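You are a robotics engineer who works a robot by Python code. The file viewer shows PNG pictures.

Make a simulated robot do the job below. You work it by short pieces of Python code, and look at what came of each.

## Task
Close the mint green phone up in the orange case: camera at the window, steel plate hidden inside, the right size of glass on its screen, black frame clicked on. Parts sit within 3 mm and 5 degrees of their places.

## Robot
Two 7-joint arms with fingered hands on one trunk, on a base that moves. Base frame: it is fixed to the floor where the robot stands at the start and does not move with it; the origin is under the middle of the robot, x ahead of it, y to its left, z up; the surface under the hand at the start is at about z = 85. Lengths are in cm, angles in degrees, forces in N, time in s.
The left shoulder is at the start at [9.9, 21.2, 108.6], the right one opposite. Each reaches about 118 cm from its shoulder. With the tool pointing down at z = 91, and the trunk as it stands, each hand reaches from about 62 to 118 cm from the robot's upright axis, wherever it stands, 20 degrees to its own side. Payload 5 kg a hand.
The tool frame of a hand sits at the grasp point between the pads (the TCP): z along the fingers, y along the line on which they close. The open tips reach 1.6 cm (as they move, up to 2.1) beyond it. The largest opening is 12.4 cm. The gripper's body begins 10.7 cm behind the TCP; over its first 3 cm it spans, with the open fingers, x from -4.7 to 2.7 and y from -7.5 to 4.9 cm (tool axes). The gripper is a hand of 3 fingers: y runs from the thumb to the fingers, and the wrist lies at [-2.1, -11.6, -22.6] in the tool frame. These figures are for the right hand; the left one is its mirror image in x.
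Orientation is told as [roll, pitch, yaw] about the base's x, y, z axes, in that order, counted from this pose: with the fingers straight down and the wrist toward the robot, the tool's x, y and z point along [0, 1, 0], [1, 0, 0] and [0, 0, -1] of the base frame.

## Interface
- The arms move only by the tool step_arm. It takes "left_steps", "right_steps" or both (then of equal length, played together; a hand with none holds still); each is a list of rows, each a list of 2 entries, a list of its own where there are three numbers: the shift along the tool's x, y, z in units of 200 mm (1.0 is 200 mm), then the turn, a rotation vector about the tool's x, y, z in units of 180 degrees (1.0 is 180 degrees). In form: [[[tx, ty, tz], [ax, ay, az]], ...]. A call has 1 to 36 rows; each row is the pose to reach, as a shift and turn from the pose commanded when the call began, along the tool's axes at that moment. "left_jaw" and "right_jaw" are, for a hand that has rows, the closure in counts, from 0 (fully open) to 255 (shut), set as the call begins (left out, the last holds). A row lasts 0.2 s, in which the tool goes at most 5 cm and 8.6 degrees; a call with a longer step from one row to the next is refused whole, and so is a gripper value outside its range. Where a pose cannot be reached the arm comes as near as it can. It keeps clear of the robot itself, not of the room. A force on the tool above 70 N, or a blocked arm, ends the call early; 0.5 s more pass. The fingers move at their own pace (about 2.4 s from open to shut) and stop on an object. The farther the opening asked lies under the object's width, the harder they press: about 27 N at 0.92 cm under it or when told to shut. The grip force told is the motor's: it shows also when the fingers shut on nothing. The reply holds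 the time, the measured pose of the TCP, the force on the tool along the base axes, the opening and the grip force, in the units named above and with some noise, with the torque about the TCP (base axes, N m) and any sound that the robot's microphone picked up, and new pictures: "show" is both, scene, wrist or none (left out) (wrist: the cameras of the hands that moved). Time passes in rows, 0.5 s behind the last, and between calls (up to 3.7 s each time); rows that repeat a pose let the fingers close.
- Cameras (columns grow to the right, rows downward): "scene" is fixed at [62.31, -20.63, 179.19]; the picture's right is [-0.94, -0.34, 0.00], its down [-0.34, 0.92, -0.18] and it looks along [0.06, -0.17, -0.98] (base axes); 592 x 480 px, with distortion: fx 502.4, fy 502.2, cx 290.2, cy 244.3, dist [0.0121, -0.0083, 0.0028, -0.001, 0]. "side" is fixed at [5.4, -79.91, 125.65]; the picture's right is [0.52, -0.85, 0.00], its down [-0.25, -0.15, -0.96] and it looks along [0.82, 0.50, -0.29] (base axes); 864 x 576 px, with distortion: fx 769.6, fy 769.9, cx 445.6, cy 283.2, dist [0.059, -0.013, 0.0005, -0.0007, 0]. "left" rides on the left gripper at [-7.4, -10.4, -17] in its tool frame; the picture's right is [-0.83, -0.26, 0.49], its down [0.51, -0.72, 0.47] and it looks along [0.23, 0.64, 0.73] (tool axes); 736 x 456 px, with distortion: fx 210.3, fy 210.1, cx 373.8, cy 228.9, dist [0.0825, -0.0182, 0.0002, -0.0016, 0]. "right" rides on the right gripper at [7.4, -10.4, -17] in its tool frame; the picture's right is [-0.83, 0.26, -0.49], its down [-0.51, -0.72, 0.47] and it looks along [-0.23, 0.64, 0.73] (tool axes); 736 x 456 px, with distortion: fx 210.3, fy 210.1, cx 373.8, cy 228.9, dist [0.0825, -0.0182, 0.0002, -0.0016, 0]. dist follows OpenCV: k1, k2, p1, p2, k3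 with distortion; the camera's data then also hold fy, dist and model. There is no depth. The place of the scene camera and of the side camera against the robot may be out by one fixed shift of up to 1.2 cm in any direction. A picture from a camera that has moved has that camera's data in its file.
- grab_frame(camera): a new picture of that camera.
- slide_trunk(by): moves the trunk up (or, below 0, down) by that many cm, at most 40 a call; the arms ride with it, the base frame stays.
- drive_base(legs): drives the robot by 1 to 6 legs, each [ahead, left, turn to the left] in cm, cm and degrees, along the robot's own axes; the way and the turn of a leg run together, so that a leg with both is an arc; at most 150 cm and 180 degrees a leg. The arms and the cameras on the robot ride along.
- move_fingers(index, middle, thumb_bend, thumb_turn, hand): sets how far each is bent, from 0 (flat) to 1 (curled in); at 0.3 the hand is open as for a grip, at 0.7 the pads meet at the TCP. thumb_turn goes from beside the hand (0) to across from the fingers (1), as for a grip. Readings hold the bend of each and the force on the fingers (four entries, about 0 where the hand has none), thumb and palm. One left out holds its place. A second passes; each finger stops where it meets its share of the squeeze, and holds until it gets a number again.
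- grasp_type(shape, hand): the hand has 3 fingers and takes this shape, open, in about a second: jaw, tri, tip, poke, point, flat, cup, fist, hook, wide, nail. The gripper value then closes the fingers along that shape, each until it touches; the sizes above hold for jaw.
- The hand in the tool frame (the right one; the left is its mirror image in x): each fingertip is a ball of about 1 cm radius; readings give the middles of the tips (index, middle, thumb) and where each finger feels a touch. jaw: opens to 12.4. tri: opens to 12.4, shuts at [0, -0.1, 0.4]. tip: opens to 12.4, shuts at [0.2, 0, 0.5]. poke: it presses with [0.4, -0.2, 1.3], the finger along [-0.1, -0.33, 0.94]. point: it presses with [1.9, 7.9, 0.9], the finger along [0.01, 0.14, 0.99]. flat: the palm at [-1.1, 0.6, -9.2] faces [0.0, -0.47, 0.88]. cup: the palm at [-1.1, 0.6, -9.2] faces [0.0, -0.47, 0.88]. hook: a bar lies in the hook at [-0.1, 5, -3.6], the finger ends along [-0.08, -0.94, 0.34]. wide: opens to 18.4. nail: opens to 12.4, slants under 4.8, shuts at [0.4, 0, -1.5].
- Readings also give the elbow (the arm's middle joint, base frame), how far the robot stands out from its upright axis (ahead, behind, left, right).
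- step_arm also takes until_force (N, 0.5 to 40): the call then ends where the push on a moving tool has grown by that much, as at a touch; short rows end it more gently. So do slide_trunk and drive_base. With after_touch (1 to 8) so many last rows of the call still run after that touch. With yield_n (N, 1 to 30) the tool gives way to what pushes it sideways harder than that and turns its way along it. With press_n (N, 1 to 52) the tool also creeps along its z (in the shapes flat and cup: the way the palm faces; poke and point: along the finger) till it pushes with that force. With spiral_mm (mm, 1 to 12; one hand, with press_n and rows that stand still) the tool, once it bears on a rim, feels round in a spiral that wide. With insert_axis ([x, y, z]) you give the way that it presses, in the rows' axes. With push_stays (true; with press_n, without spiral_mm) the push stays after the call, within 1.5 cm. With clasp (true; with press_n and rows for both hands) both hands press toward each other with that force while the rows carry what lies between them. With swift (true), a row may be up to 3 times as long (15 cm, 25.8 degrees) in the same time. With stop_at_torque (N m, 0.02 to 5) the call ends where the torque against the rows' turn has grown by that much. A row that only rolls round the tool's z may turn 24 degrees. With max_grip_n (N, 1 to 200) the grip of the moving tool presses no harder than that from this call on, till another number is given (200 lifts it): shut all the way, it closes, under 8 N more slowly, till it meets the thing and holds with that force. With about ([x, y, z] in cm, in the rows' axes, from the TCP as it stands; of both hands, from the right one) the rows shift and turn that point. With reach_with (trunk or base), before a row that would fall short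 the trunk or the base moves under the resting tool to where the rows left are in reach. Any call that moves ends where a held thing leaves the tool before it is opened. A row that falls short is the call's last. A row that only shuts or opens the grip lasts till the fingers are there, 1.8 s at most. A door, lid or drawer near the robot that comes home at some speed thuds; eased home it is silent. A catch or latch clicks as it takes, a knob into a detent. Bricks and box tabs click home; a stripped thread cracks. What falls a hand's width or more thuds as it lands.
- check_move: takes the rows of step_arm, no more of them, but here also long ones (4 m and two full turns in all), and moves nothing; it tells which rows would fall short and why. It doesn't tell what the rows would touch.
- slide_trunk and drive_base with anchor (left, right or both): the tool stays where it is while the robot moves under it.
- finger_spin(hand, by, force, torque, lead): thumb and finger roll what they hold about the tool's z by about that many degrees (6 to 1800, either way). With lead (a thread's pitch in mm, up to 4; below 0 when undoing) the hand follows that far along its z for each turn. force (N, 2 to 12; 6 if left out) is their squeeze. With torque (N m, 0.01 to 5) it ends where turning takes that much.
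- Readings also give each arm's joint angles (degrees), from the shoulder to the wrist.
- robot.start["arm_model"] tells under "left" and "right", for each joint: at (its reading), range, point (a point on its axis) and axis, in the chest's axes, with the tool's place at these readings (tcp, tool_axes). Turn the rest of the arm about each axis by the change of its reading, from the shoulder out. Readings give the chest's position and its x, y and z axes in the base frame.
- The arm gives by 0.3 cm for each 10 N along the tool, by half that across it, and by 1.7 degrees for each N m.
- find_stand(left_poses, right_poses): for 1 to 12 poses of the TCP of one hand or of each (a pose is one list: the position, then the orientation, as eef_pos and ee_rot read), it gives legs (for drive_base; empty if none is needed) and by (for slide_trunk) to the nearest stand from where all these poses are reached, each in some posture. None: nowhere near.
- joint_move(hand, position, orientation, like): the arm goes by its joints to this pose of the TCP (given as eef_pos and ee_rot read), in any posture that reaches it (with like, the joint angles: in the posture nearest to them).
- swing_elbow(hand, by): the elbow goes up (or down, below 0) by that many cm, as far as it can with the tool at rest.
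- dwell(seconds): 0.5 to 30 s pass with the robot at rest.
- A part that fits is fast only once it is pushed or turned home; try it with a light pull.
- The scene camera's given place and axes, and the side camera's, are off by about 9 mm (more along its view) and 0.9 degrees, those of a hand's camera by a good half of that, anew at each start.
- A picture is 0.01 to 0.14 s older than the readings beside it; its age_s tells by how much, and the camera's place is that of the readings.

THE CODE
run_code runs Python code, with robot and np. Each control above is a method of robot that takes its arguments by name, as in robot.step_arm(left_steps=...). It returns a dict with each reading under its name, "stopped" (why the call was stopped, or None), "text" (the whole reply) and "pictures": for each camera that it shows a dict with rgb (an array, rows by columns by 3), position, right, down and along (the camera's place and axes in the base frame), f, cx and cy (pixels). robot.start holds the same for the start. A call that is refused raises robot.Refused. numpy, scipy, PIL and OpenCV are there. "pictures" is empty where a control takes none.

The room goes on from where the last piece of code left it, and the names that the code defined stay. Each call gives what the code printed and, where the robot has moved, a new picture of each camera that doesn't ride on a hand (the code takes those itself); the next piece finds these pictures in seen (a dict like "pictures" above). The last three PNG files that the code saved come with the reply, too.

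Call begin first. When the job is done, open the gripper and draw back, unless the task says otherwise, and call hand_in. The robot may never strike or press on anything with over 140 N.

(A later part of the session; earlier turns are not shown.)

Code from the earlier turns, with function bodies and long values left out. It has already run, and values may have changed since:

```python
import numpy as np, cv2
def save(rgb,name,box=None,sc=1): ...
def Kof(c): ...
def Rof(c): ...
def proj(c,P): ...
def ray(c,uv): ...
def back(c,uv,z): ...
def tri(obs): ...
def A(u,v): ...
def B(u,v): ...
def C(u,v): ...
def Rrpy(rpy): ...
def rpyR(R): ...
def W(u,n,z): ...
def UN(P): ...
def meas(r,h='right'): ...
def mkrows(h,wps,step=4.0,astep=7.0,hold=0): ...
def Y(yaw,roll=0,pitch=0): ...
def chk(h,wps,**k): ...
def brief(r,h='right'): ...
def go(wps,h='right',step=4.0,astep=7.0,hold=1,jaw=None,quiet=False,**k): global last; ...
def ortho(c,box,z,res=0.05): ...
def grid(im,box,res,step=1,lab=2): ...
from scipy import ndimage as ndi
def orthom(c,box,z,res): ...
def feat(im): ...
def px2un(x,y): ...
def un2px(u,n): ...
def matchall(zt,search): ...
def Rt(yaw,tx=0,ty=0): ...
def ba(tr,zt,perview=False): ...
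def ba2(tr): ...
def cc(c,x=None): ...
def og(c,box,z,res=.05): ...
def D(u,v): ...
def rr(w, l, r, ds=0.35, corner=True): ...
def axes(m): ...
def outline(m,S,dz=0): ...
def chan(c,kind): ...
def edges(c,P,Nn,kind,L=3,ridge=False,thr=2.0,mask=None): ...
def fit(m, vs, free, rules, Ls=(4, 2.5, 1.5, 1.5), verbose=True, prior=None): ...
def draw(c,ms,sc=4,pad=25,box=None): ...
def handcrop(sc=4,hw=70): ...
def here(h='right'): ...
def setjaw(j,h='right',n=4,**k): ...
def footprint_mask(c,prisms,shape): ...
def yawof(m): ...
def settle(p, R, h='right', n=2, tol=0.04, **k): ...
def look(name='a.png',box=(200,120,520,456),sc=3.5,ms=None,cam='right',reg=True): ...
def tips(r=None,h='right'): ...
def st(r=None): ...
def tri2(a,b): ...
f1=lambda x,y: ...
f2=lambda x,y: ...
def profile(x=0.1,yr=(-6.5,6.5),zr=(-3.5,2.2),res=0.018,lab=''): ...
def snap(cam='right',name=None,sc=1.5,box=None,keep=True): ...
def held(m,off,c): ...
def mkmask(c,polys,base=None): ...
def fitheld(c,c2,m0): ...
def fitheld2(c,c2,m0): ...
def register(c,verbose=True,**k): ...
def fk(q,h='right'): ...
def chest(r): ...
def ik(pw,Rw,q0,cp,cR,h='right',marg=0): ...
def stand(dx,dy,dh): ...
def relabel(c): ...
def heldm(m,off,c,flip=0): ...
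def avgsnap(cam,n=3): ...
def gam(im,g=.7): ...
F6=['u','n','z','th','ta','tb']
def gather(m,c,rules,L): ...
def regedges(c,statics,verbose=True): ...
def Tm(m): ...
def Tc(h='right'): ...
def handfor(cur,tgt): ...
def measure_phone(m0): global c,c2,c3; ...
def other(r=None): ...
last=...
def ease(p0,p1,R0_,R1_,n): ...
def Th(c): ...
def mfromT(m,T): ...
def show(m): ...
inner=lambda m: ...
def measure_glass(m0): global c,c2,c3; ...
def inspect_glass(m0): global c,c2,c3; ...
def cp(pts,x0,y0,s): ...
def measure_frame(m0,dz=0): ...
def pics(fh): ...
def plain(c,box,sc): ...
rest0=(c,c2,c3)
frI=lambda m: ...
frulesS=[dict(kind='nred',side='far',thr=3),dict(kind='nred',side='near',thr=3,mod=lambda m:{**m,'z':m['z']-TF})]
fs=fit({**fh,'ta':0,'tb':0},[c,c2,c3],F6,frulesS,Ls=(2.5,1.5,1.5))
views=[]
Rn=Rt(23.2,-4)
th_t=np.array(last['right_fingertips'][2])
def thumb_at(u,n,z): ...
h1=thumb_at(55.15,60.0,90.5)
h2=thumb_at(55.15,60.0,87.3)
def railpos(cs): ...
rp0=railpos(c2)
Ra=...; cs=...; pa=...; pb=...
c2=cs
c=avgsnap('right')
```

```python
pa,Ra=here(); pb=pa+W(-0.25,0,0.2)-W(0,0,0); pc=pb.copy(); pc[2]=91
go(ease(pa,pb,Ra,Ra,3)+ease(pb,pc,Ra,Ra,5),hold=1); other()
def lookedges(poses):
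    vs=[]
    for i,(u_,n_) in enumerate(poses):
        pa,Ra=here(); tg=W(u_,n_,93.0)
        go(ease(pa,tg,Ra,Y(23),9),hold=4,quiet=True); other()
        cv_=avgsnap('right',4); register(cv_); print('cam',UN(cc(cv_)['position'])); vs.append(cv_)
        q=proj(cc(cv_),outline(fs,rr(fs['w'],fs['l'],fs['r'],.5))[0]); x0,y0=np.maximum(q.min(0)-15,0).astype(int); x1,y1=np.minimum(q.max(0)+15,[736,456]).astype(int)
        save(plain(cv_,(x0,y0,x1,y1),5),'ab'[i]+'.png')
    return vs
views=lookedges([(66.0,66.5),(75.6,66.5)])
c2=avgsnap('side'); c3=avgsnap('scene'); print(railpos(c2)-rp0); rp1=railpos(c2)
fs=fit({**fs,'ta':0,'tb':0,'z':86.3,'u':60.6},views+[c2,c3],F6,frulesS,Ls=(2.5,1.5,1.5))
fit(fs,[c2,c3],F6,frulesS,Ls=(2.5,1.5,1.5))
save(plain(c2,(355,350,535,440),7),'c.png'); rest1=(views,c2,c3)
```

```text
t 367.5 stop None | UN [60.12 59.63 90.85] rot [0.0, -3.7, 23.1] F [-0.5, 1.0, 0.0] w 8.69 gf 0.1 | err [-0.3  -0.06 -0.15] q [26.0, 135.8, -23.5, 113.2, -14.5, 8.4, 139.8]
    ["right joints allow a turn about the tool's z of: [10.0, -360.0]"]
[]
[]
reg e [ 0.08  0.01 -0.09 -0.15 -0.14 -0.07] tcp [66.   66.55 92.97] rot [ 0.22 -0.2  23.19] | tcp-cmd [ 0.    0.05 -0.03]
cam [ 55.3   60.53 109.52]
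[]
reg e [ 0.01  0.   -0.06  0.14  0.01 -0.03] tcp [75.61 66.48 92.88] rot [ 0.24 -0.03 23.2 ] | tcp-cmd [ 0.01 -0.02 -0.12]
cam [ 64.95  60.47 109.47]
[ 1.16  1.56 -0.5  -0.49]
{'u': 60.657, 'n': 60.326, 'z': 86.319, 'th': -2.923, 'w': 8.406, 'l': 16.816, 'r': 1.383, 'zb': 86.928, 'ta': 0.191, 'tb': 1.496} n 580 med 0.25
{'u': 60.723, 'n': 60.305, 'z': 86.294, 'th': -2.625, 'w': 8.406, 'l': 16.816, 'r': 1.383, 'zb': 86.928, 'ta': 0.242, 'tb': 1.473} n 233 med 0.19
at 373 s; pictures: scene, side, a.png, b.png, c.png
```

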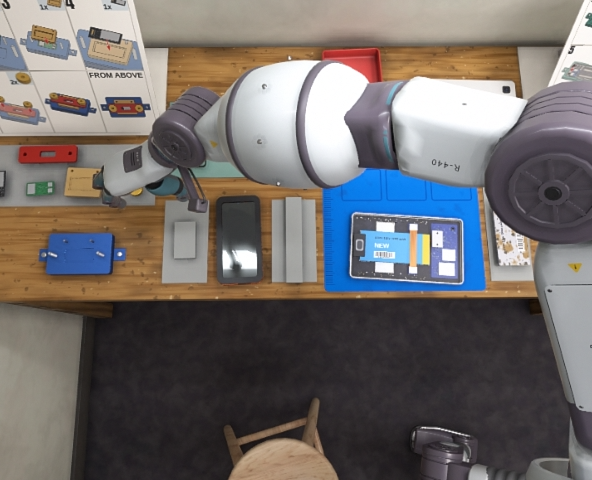

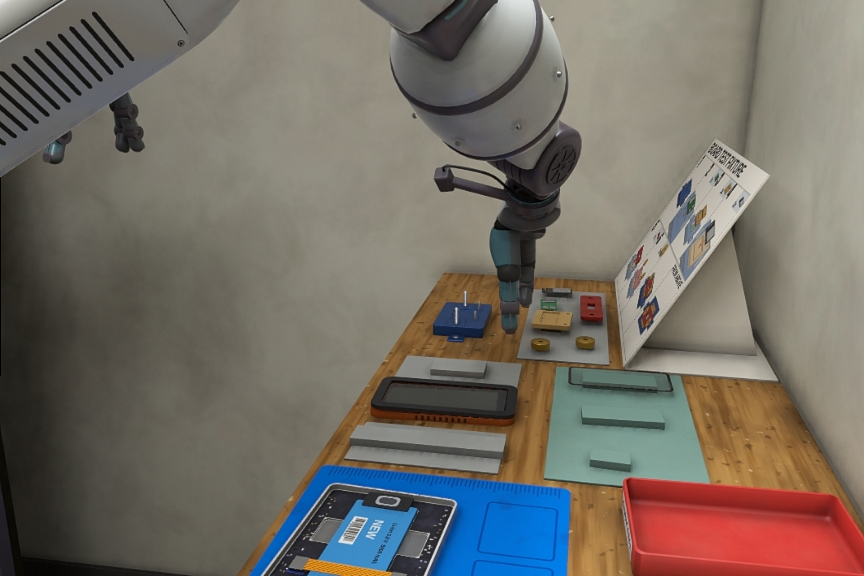

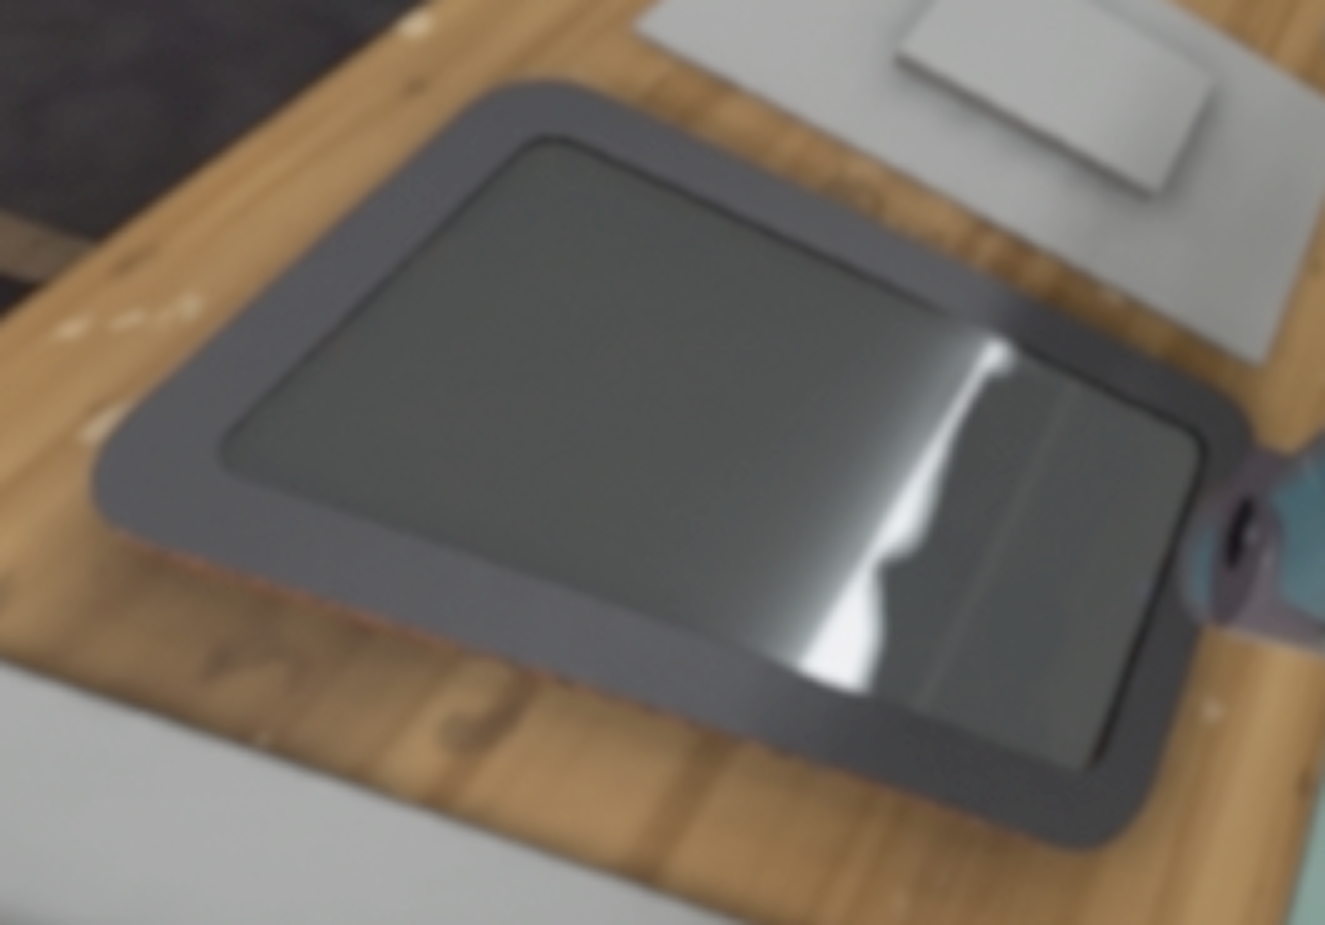

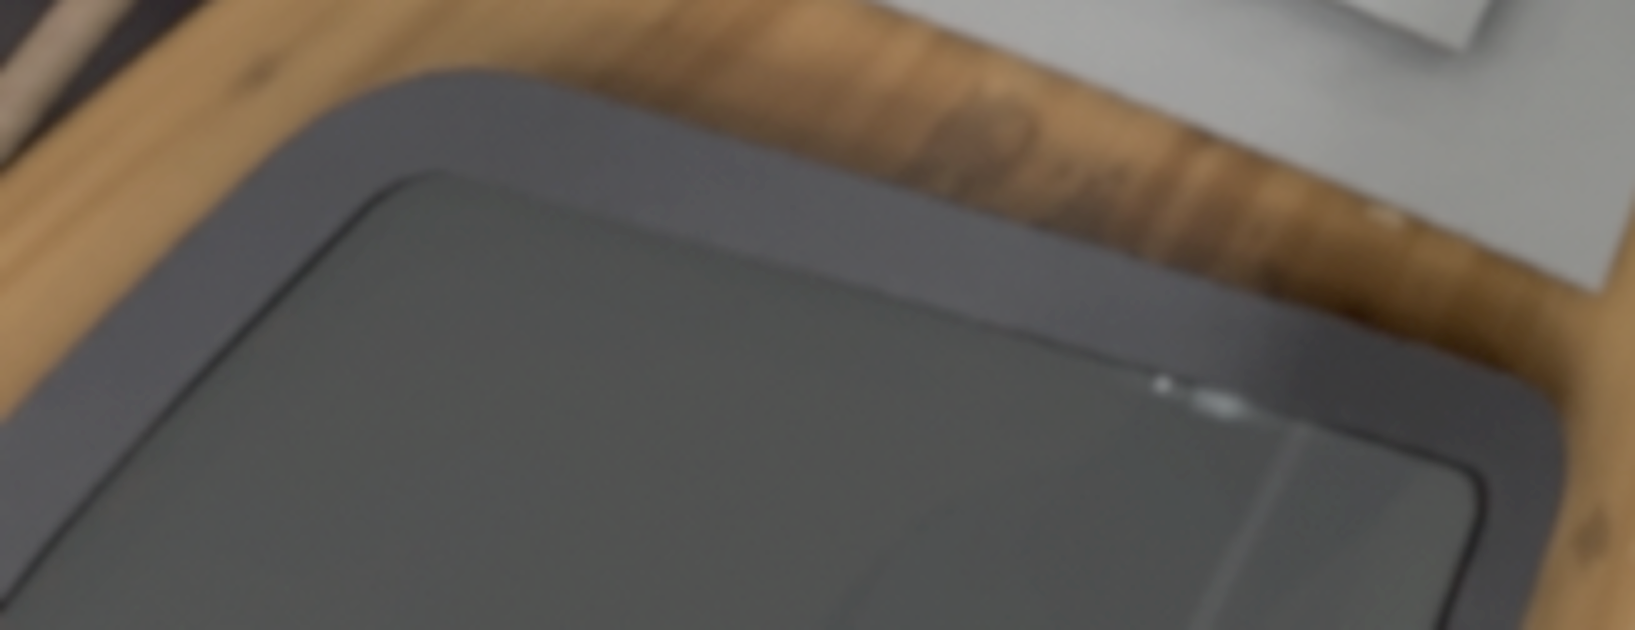

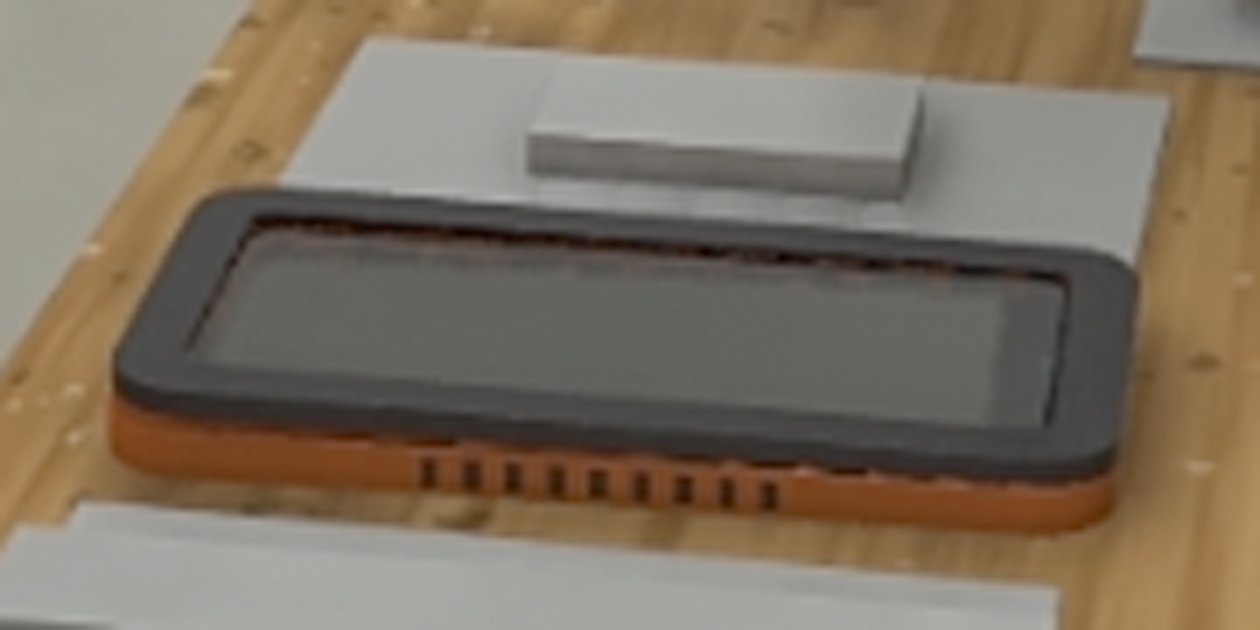

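```python
def prof(cs,m,side,dzs,ns=(-6,-3.0),half=None):
    # mean brightness along rail, as function of z, on the vertical plane through the given long edge
    C_=cc(cs); R=axes({**m,'ta':0,'tb':0}); out=[]
    for z in dzs:
        P=np.array([W(m['u'],m['n'],z)+R[:,0]*side*(half or m['w']/2)+R[:,1]*t for t in np.linspace(ns[0],ns[1],25)])
        q=proj(C_,P); out.append([ndi.map_coordinates(cs['rgb'][...,k].astype(float),[q[:,1],q[:,0]],order=1).mean() for k in range(3)])
    return np.array(out)
mm={**fs,'u':60.62,'th':-3.05}
zs=np.arange(86.9,84.8,-0.05)
print(axes(mm))
for z,a,b,d,e_ in zip(zs,prof(c2,mm,-1,zs,(-6.5,-3.5)),prof(c2,mm,-1,zs,(3.5,6.5)),prof(c2,mm,1,zs,(-5.5,-3.5)),prof(c2,mm,1,zs,(3.5,6.5))): print(round(z,2),a.round(),b.round(),'  far',d.round(),e_.round())
```

```text
[[ 0.92  0.39 -0.02]
 [ 0.39 -0.92 -0.01]
 [ 0.03 -0.    1.  ]]
86.9 [47. 47. 45.] [55. 55. 53.]   far [135. 136. 132.] [105. 106. 101.]
86.85 [46. 45. 44.] [48. 48. 46.]   far [135. 136. 132.] [107. 108. 103.]
86.8 [45. 45. 44.] [43. 42. 41.]   far [136. 137. 133.] [108. 109. 104.]
86.75 [46. 45. 44.] [40. 40. 39.]   far [137. 138. 134.] [109. 110. 105.]
86.7 [46. 45. 45.] [40. 40. 39.]   far [138. 139. 136.] [110. 111. 106.]
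86.65 [47. 45. 45.] [41. 40. 39.]   far [139. 140. 136.] [111. 111. 107.]
86.6 [47. 45. 45.] [41. 40. 40.]   far [133. 134. 131.] [112. 113. 108.]
86.55 [45. 44. 43.] [41. 41. 40.]   far [118. 119. 117.] [113. 113. 109.]
86.5 [41. 40. 39.] [42. 41. 41.]   far [95. 96. 94.] [110. 111. 107.]
86.45 [35. 33. 33.] [42. 41. 41.]   far [71. 71. 69.] [99. 99. 96.]
86.4 [30. 28. 27.] [40. 39. 38.]   far [54. 54. 53.] [81. 81. 78.]
86.35 [26. 24. 23.] [36. 34. 33.]   far [46. 46. 45.] [61. 61. 58.]
86.3 [26. 23. 21.] [31. 29. 28.]   far [46. 45. 45.] [47. 47. 45.]
86.25 [26. 22. 21.] [28. 26. 25.]   far [47. 46. 46.] [40. 39. 38.]
86.2 [27. 22. 20.] [27. 24. 23.]   far [49. 48. 47.] [39. 38. 37.]
86.15 [29. 21. 18.] [28. 24. 22.]   far [50. 48. 48.] [40. 39. 38.]
86.1 [31. 21. 16.] [29. 23. 20.]   far [48. 46. 46.] [41. 40. 39.]
86.05 [35. 20. 14.] [30. 21. 18.]   far [43. 39. 39.] [42. 40. 39.]
86.0 [40. 20. 12.] [34. 21. 15.]   far [34. 29. 28.] [41. 39. 38.]
85.95 [45. 21. 10.] [40. 21. 13.]   far [25. 19. 17.] [37. 34. 32.]
85.9 [51. 21.  8.] [49. 25. 14.]   far [18. 10.  8.] [29. 25. 23.]
85.85 [58. 24.  9.] [63. 32. 18.]   far [16.  7.  4.] [23. 17. 15.]
85.8 [68. 30. 12.] [78. 41. 23.]   far [21. 10.  7.] [22. 15. 13.]
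85.75 [78. 36. 16.] [88. 45. 25.]   far [28. 17. 13.] [25. 18. 16.]
85.7 [84. 39. 17.] [91. 44. 21.]   far [37. 25. 20.] [31. 24. 21.]
85.65 [87. 40. 16.] [91. 42. 17.]   far [44. 33. 28.] [39. 32. 29.]
85.6 [87. 39. 14.] [91. 40. 15.]   far [52. 42. 37.] [47. 41. 38.]
85.55 [88. 39. 14.] [91. 40. 14.]   far [58. 49. 44.] [53. 48. 45.]
85.5 [88. 39. 13.] [91. 39. 13.]   far [60. 52. 48.] [56. 52. 49.]
85.45 [89. 39. 13.] [90. 39. 13.]   far [60. 53. 49.] [57. 54. 51.]
85.4 [88. 39. 13.] [89. 38. 13.]   far [58. 52. 49.] [58. 56. 52.]
85.35 [87. 38. 13.] [87. 38. 12.]   far [56. 51. 48.] [60. 58. 54.]
85.3 [86. 37. 12.] [85. 37. 12.]   far [55. 51. 48.] [61. 60. 56.]
85.25 [85. 37. 12.] [83. 36. 11.]   far [56. 53. 50.] [63. 62. 58.]
85.2 [82. 36. 11.] [81. 35. 10.]   far [57. 56. 52.] [64. 64. 60.]
85.15 [80. 35. 10.] [78. 35. 10.]   far [60. 59. 55.] [65. 65. 61.]
85.1 [77. 34. 10.] [76. 35. 10.]   far [62. 61. 58.] [65. 66. 62.]
85.05 [75. 34. 10.] [77. 39. 13.]   far [64. 64. 60.] [65. 66. 61.]
85.0 [74. 36. 12.] [81. 45. 18.]   far [65. 65. 61.] [65. 66. 61.]
84.95 [75. 40. 15.] [86. 52. 24.]   far [66. 66. 62.] [65. 66. 62.]
84.9 [77. 45. 21.] [90. 58. 29.]   far [67. 67. 62.] [65. 66. 62.]
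84.85 [80. 51. 26.] [93. 63. 33.]   far [67. 67. 62.] [65. 66. 61.]
84.8 [82. 55. 29.] [95. 65. 34.]   far [66. 67. 62.] [65. 66. 61.]
at 373 s; pictures: none, as the robot has not moved
```

```python
viewsE=lookedges([(67.0,58.0),(67.0,74.9)])
```

```text
[]
reg e [-0.04  0.1  -0.08 -0.08  0.09  0.04] tcp [66.95 58.07 92.91] rot [ 0.26  0.1  23.13] | tcp-cmd [-0.05  0.07 -0.09]
cam [ 56.34  52.06 109.52]
[]
reg e [ 0.08  0.13 -0.06 -0.03  0.03  0.04] tcp [66.9  74.9  92.98] rot [ 0.33  0.23 23.12] | tcp-cmd [-0.1  -0.   -0.02]
cam [ 56.33  68.9  109.63]
at 378 s; pictures: scene, side, a.png, b.png
```

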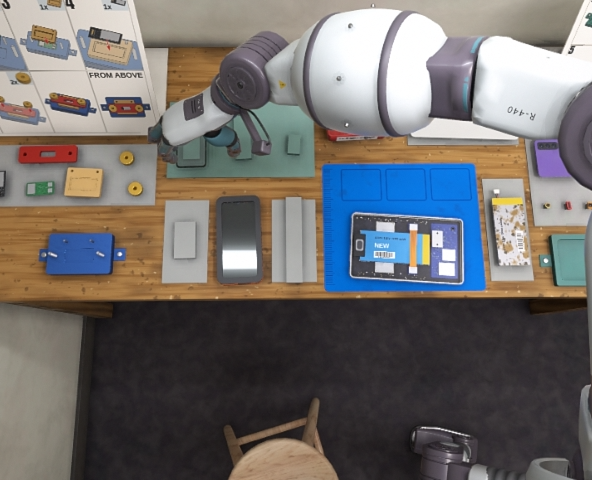

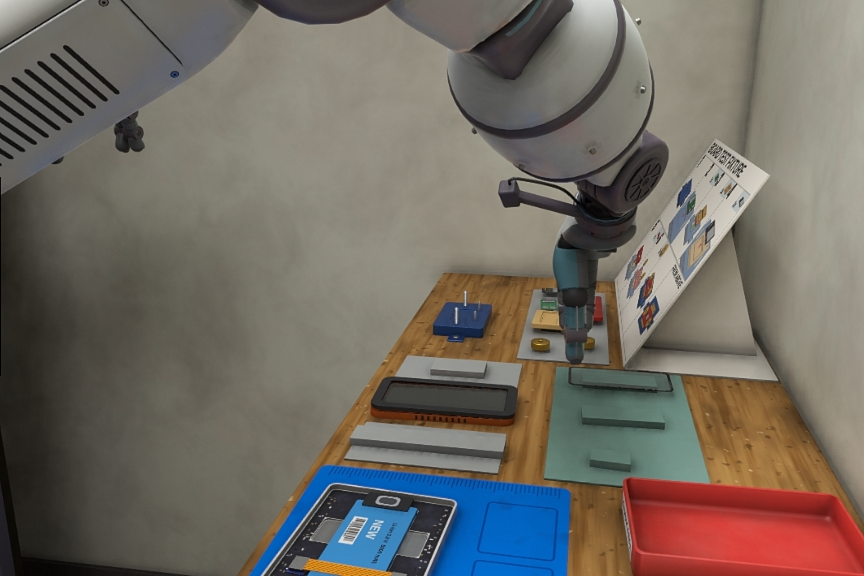

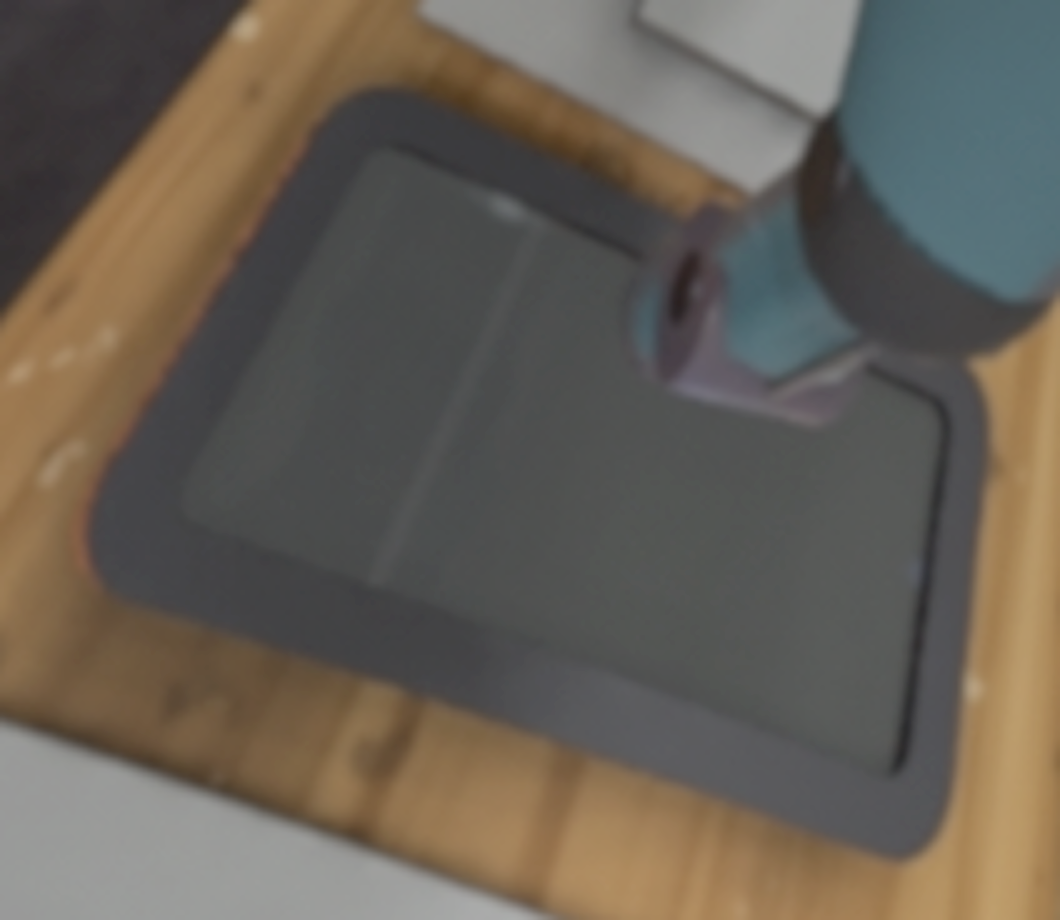

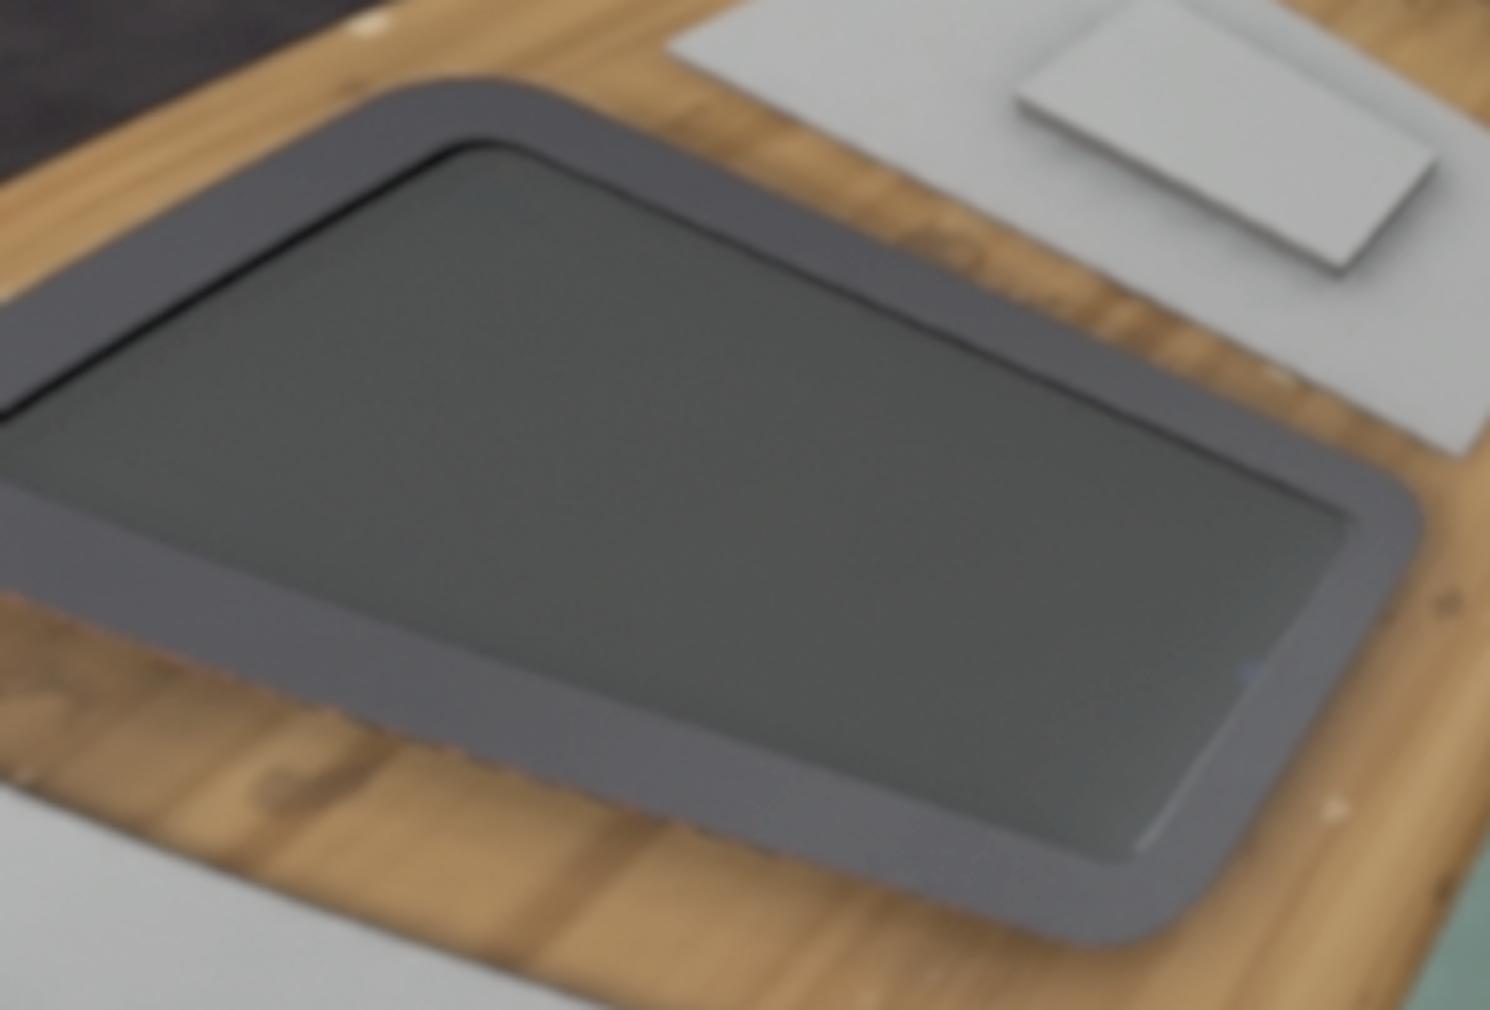

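```python
th_t=np.array(last['right_fingertips'][2])
print(UN(thumb_at(60.15,70.1,86.6)+np.array(last['right_fingertips'])@Rn.T))
pa,Ra=here(); h1=thumb_at(60.15,70.15,90.5); h2=thumb_at(60.15,70.15,86.62)
go(ease(pa,h1,Ra,Rn,7)+ease(h1,h2,Rn,Rn,10),hold=4,until_force=2.5); st(); print(tips())
c=avgsnap('right'); register(c); print(UN(c['tcp']+np.array(last['right_fingertips'])@c['R'].T))
def endpos(cs):
    # column of the frame's front end, in the side picture
    g=cs['rgb'].astype(np.float32)[...,0]; xs=[]
    for y in range(384,398):
        xc=int(round(381-(y-380)*0.45)); pr=-ndi.gaussian_filter1d(g[y,xc-8:xc+9],0.7,order=1)[3:-3]; i=int(np.clip(pr.argmax(),1,len(pr)-2)); a,b,d=pr[i-1:i+2]; xs.append(xc-5+i+(a-d)/(2*(a-2*b+d)-1e-9))
    return round(float(np.mean(xs)),2)
c2=avgsnap('side'); print(railpos(c2)-rp1,endpos(c2),endpos(rest1[1])); ep1=endpos(rest1[1])
save(plain(c2,(355,350,555,440),6),'b.png'); save(plain(c,(130,170,480,400),3),'a.png')
```

```text
[[70.95 68.66 87.13]
 [70.89 70.99 87.25]
 [60.15 70.1  86.6 ]]
t 383.8 stop None | UN [65.43 69.84 87.37] rot [0.3, -3.8, 23.0] F [-0.11, -0.44, 0.21] w 8.69 gf 0.0 | err [-0.16  0.    0.04] q [15.7, 126.3, -15.9, 94.9, -16.1, 17.1, 134.9]
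    ["right joints allow a turn about the tool's z of: [30.0, -350.0]"]
t 383.8 w 8.69 gf 0.0 tips [[0.84, 5.39, 0.56], [-1.48, 5.22, 0.43], [-0.03, -5.48, 0.33]] touch None ff [0.0, 0.0, 0.0, 0.0, 0.0, 0.0] F [-0.11, -0.44, 0.21] None
[[70.8  68.73 87.17]
 [70.73 71.06 87.28]
 [59.99 70.13 86.68]]
reg e [ 0.09 -0.07  0.02  0.12  0.01 -0.07] tcp [65.54 69.84 87.35] rot [ 0.34 -3.63 22.95] | tcp-cmd [-0.04  0.    0.02]
[[70.91 68.74 87.14]
 [70.84 71.06 87.24]
 [60.1  70.13 86.67]]
[0.02 0.01 0.   0.04] 375.64 375.63
at 384 s; pictures: scene, side, b.png, a.png
```

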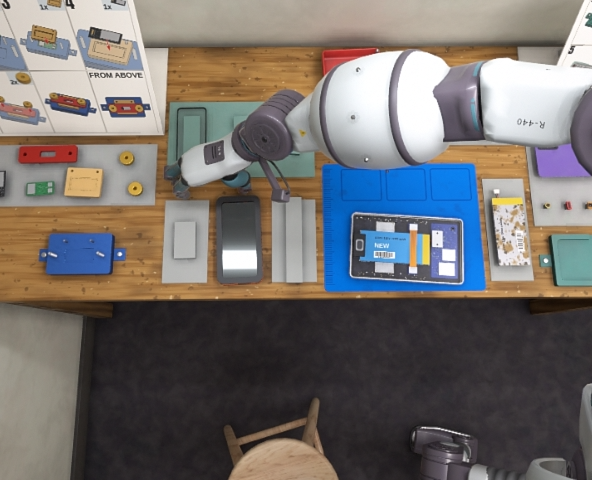

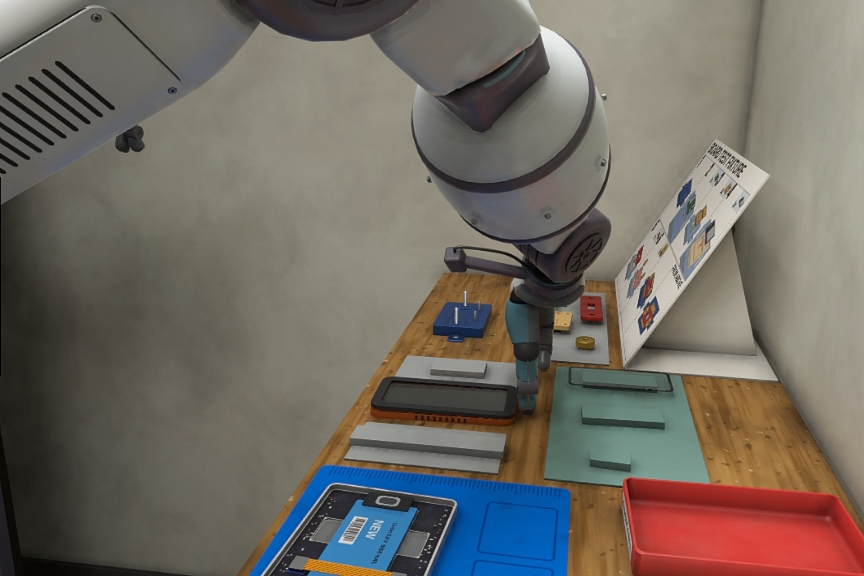

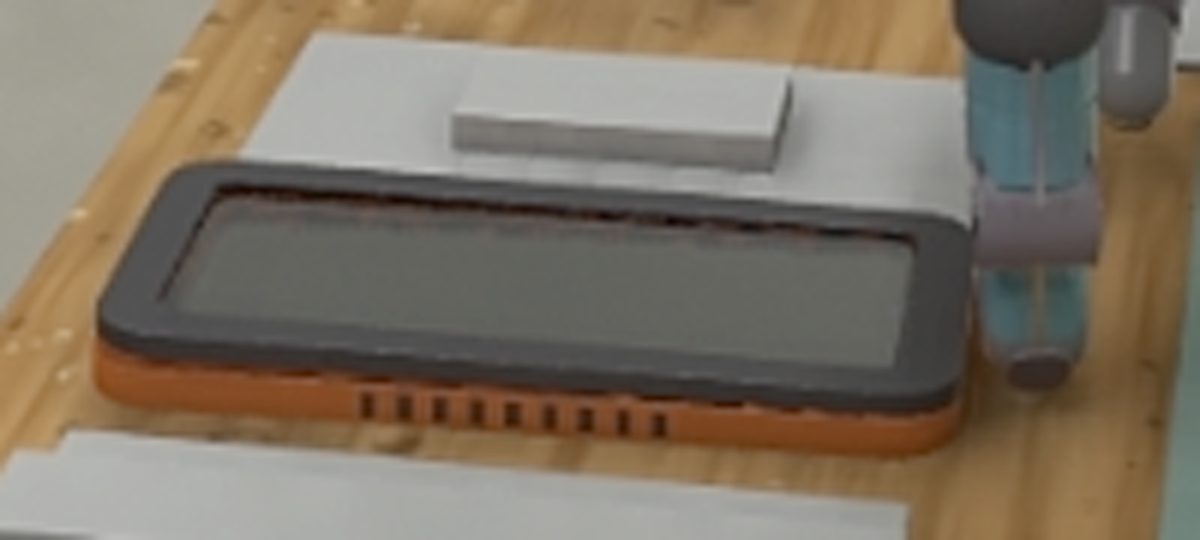

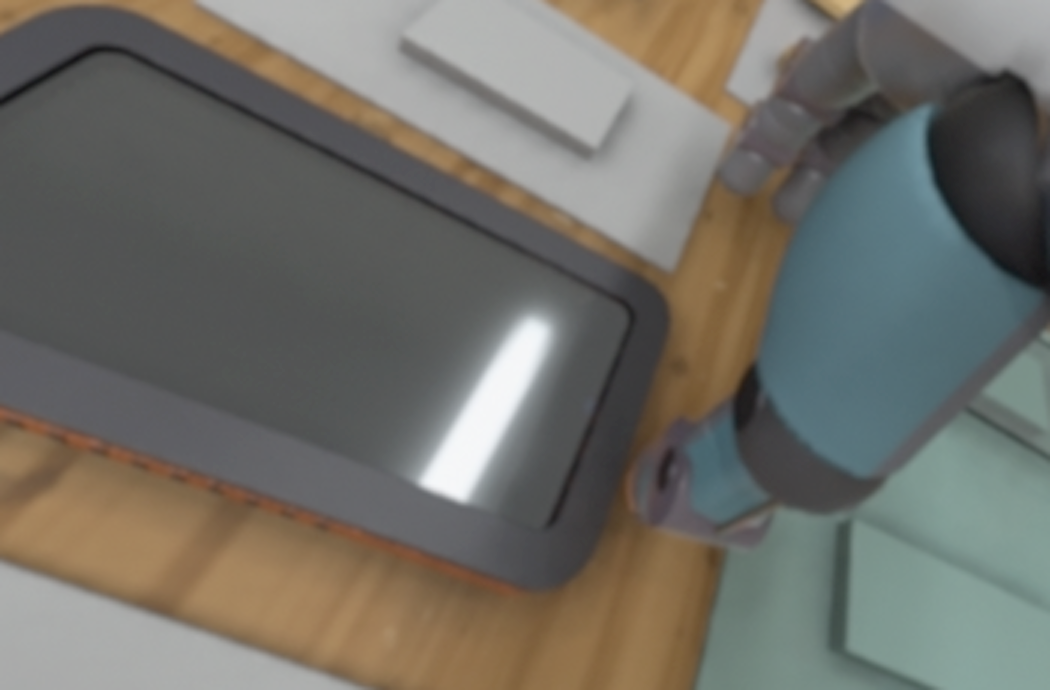

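```python
pa,Ra=here(); dn=Rn[:,0].copy(); dn[2]=0; dn/=np.linalg.norm(dn); print(UN(dn))
go((pa+dn*0.2+np.array([0,0,-0.08]),Ra),hold=3,quiet=True); print(tips()[2],last.get('right_mean force'))
for i in range(12):
    cs=avgsnap('side',2); rp=railpos(cs)-rp1; de=endpos(cs)-ep1
    print(i,tips()[2],last['right_finger forces'][4],last.get('right_mean force'),rp,round(de,2)); 
    if rp[0]>0.5 or de<-1.1 or max(last['right_finger forces'])>2.0: break
    pa,Ra=here(); go((pa+dn*0.05,Ra),hold=2,quiet=True)
other()
c2=cs; c=avgsnap('right'); save(plain(c2,(355,350,555,440),6),'b.png'); save(plain(c,(130,170,480,400),3),'a.png')
```

```text
[-0.05 -1.    0.  ]
[60.02 69.89 86.43] [0.03, 0.28, 0.13]
0 [60.02 69.89 86.43] 0.0 [0.03, 0.28, 0.13] [0.01 0.01 0.01 0.04] -0.02
1 [59.99 69.82 86.56] 0.1 [0.51, -0.25, 0.01] [1.59 0.3  0.07 0.02] 0.32
[]
at 385 s; pictures: scene, side, b.png, a.png
```

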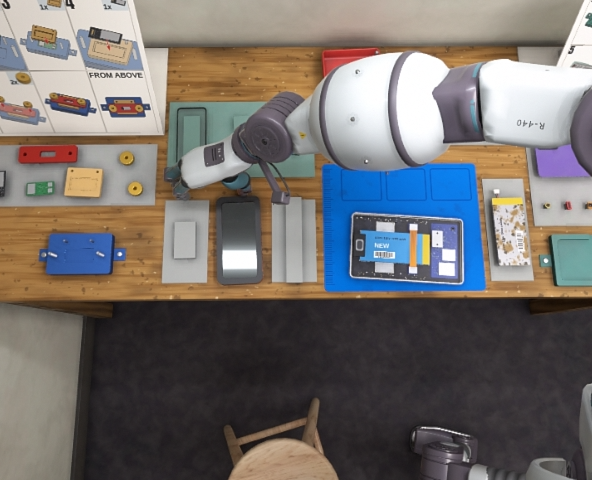

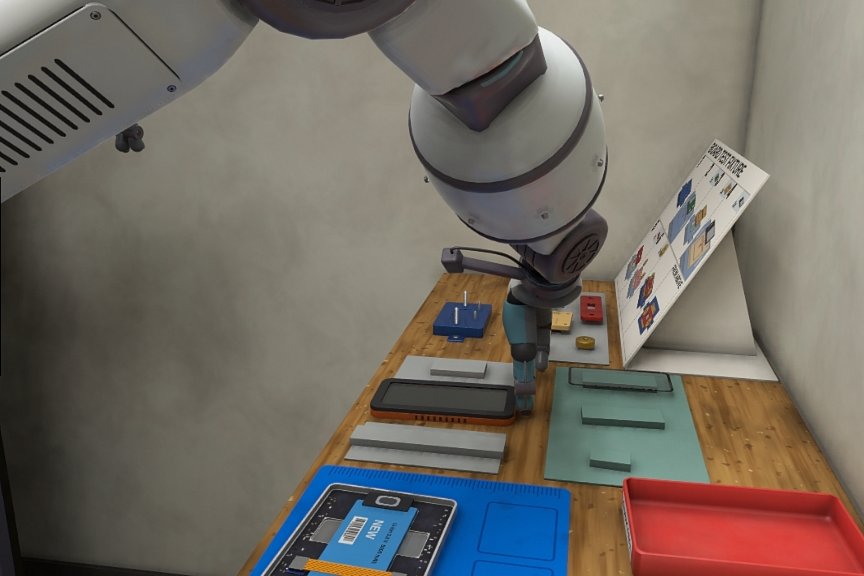

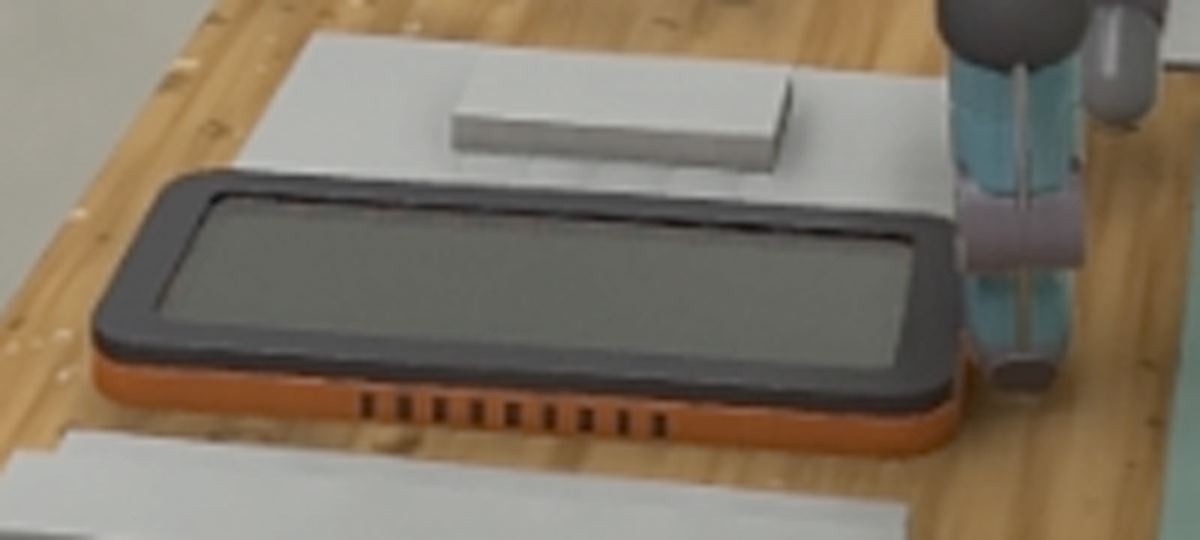

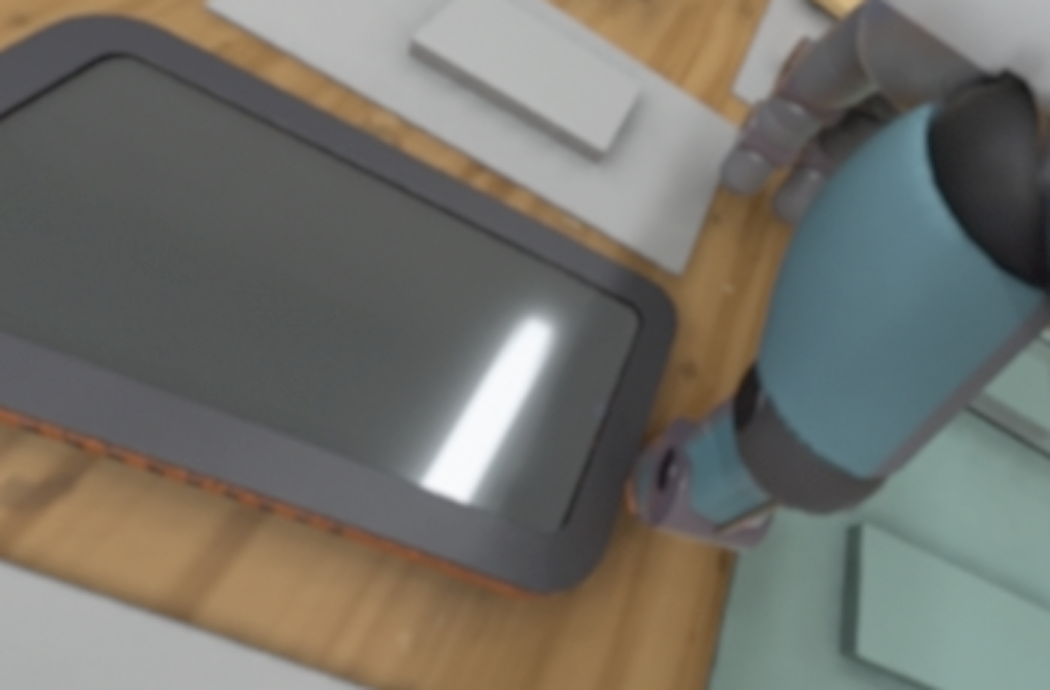

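```python
pa,Ra=here(); pb=pa-dn*0.3+np.array([0,0,0.15]); pc=pb.copy(); pc[2]=91
go(ease(pa,pb,Ra,Ra,3)+ease(pb,pc,Ra,Ra,5),hold=1); other()
c2=avgsnap('side'); c3=avgsnap('scene'); rp2=railpos(c2); print(rp2-rp1); rest2=(c2,c3)
fs=fit({**fs,'ta':0,'tb':0},[c2,c3],F6,frulesS,Ls=(2.5,1.5,1.5))
Rp=Y(23.2); pa,Ra=here(); ph=W(60.6,60.3,90.0)-Rp@np.array([-0.15,-0.05,0])
go(ease(pa,ph,Ra,Rp,9),hold=5,jaw=142); st(); print(tips())
c=avgsnap('right'); register(c); print(UN(c['tcp']+np.array(last['right_fingertips'])@c['R'].T))
c2=avgsnap('side'); save(plain(c2,(355,340,535,440),6),'b.png'); save(plain(c,(230,170,480,380),4),'a.png')
```

```text
t 387.3 stop None | UN [65.4  69.81 90.99] rot [0.3, -3.8, 23.0] F [1.2, -0.2, 0.3] w 8.69 gf 0.0 | err [-0.19 -0.08 -0.01] q [18.7, 127.9, -16.8, 94.7, -17.0, 19.9, 137.1]
    ["right joints allow a turn about the tool's z of: [30.0, -350.0]"]
[]
[1.59 0.29 0.05 0.03]
{'u': 60.71, 'n': 60.236, 'z': 86.219, 'th': -2.608, 'w': 8.406, 'l': 16.816, 'r': 1.383, 'zb': 86.928, 'ta': -0.478, 'tb': 0.812} n 227 med 0.13
t 390.2 stop None | UN [60.61 60.24 89.99] rot [-0.1, 0.0, 23.2] F [-0.3, -0.08, 0.0] w 5.51 gf 0.1 | err [-0.04  0.09 -0.01] q [22.1, 137.5, -22.1, 110.8, -14.0, 11.2, 140.6]
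    ["right joints allow a turn about the tool's z of: [10.0, -360.0]"]
t 390.2 w 5.51 gf 0.1 tips [[0.74, 3.69, 0.58], [-1.62, 3.76, 0.47], [0.02, -3.81, 0.36]] touch None ff [0.0, 0.0, 0.0, 0.1, 0.0, 0.0] F [-0.3, -0.08, 0.0] None
[[64.25 59.31 89.41]
 [64.45 61.66 89.52]
 [56.8  60.42 89.63]]
reg e [ 0.08 -0.08 -0.06 -0.   -0.15 -0.11] tcp [60.61 60.25 89.89] rot [ 0.01  0.12 23.22] | tcp-cmd [-0.03  0.1  -0.11]
[[64.25 59.32 89.3 ]
 [64.45 61.67 89.41]
 [56.8  60.43 89.53]]
at 390 s; pictures: scene, side, b.png, a.png
```

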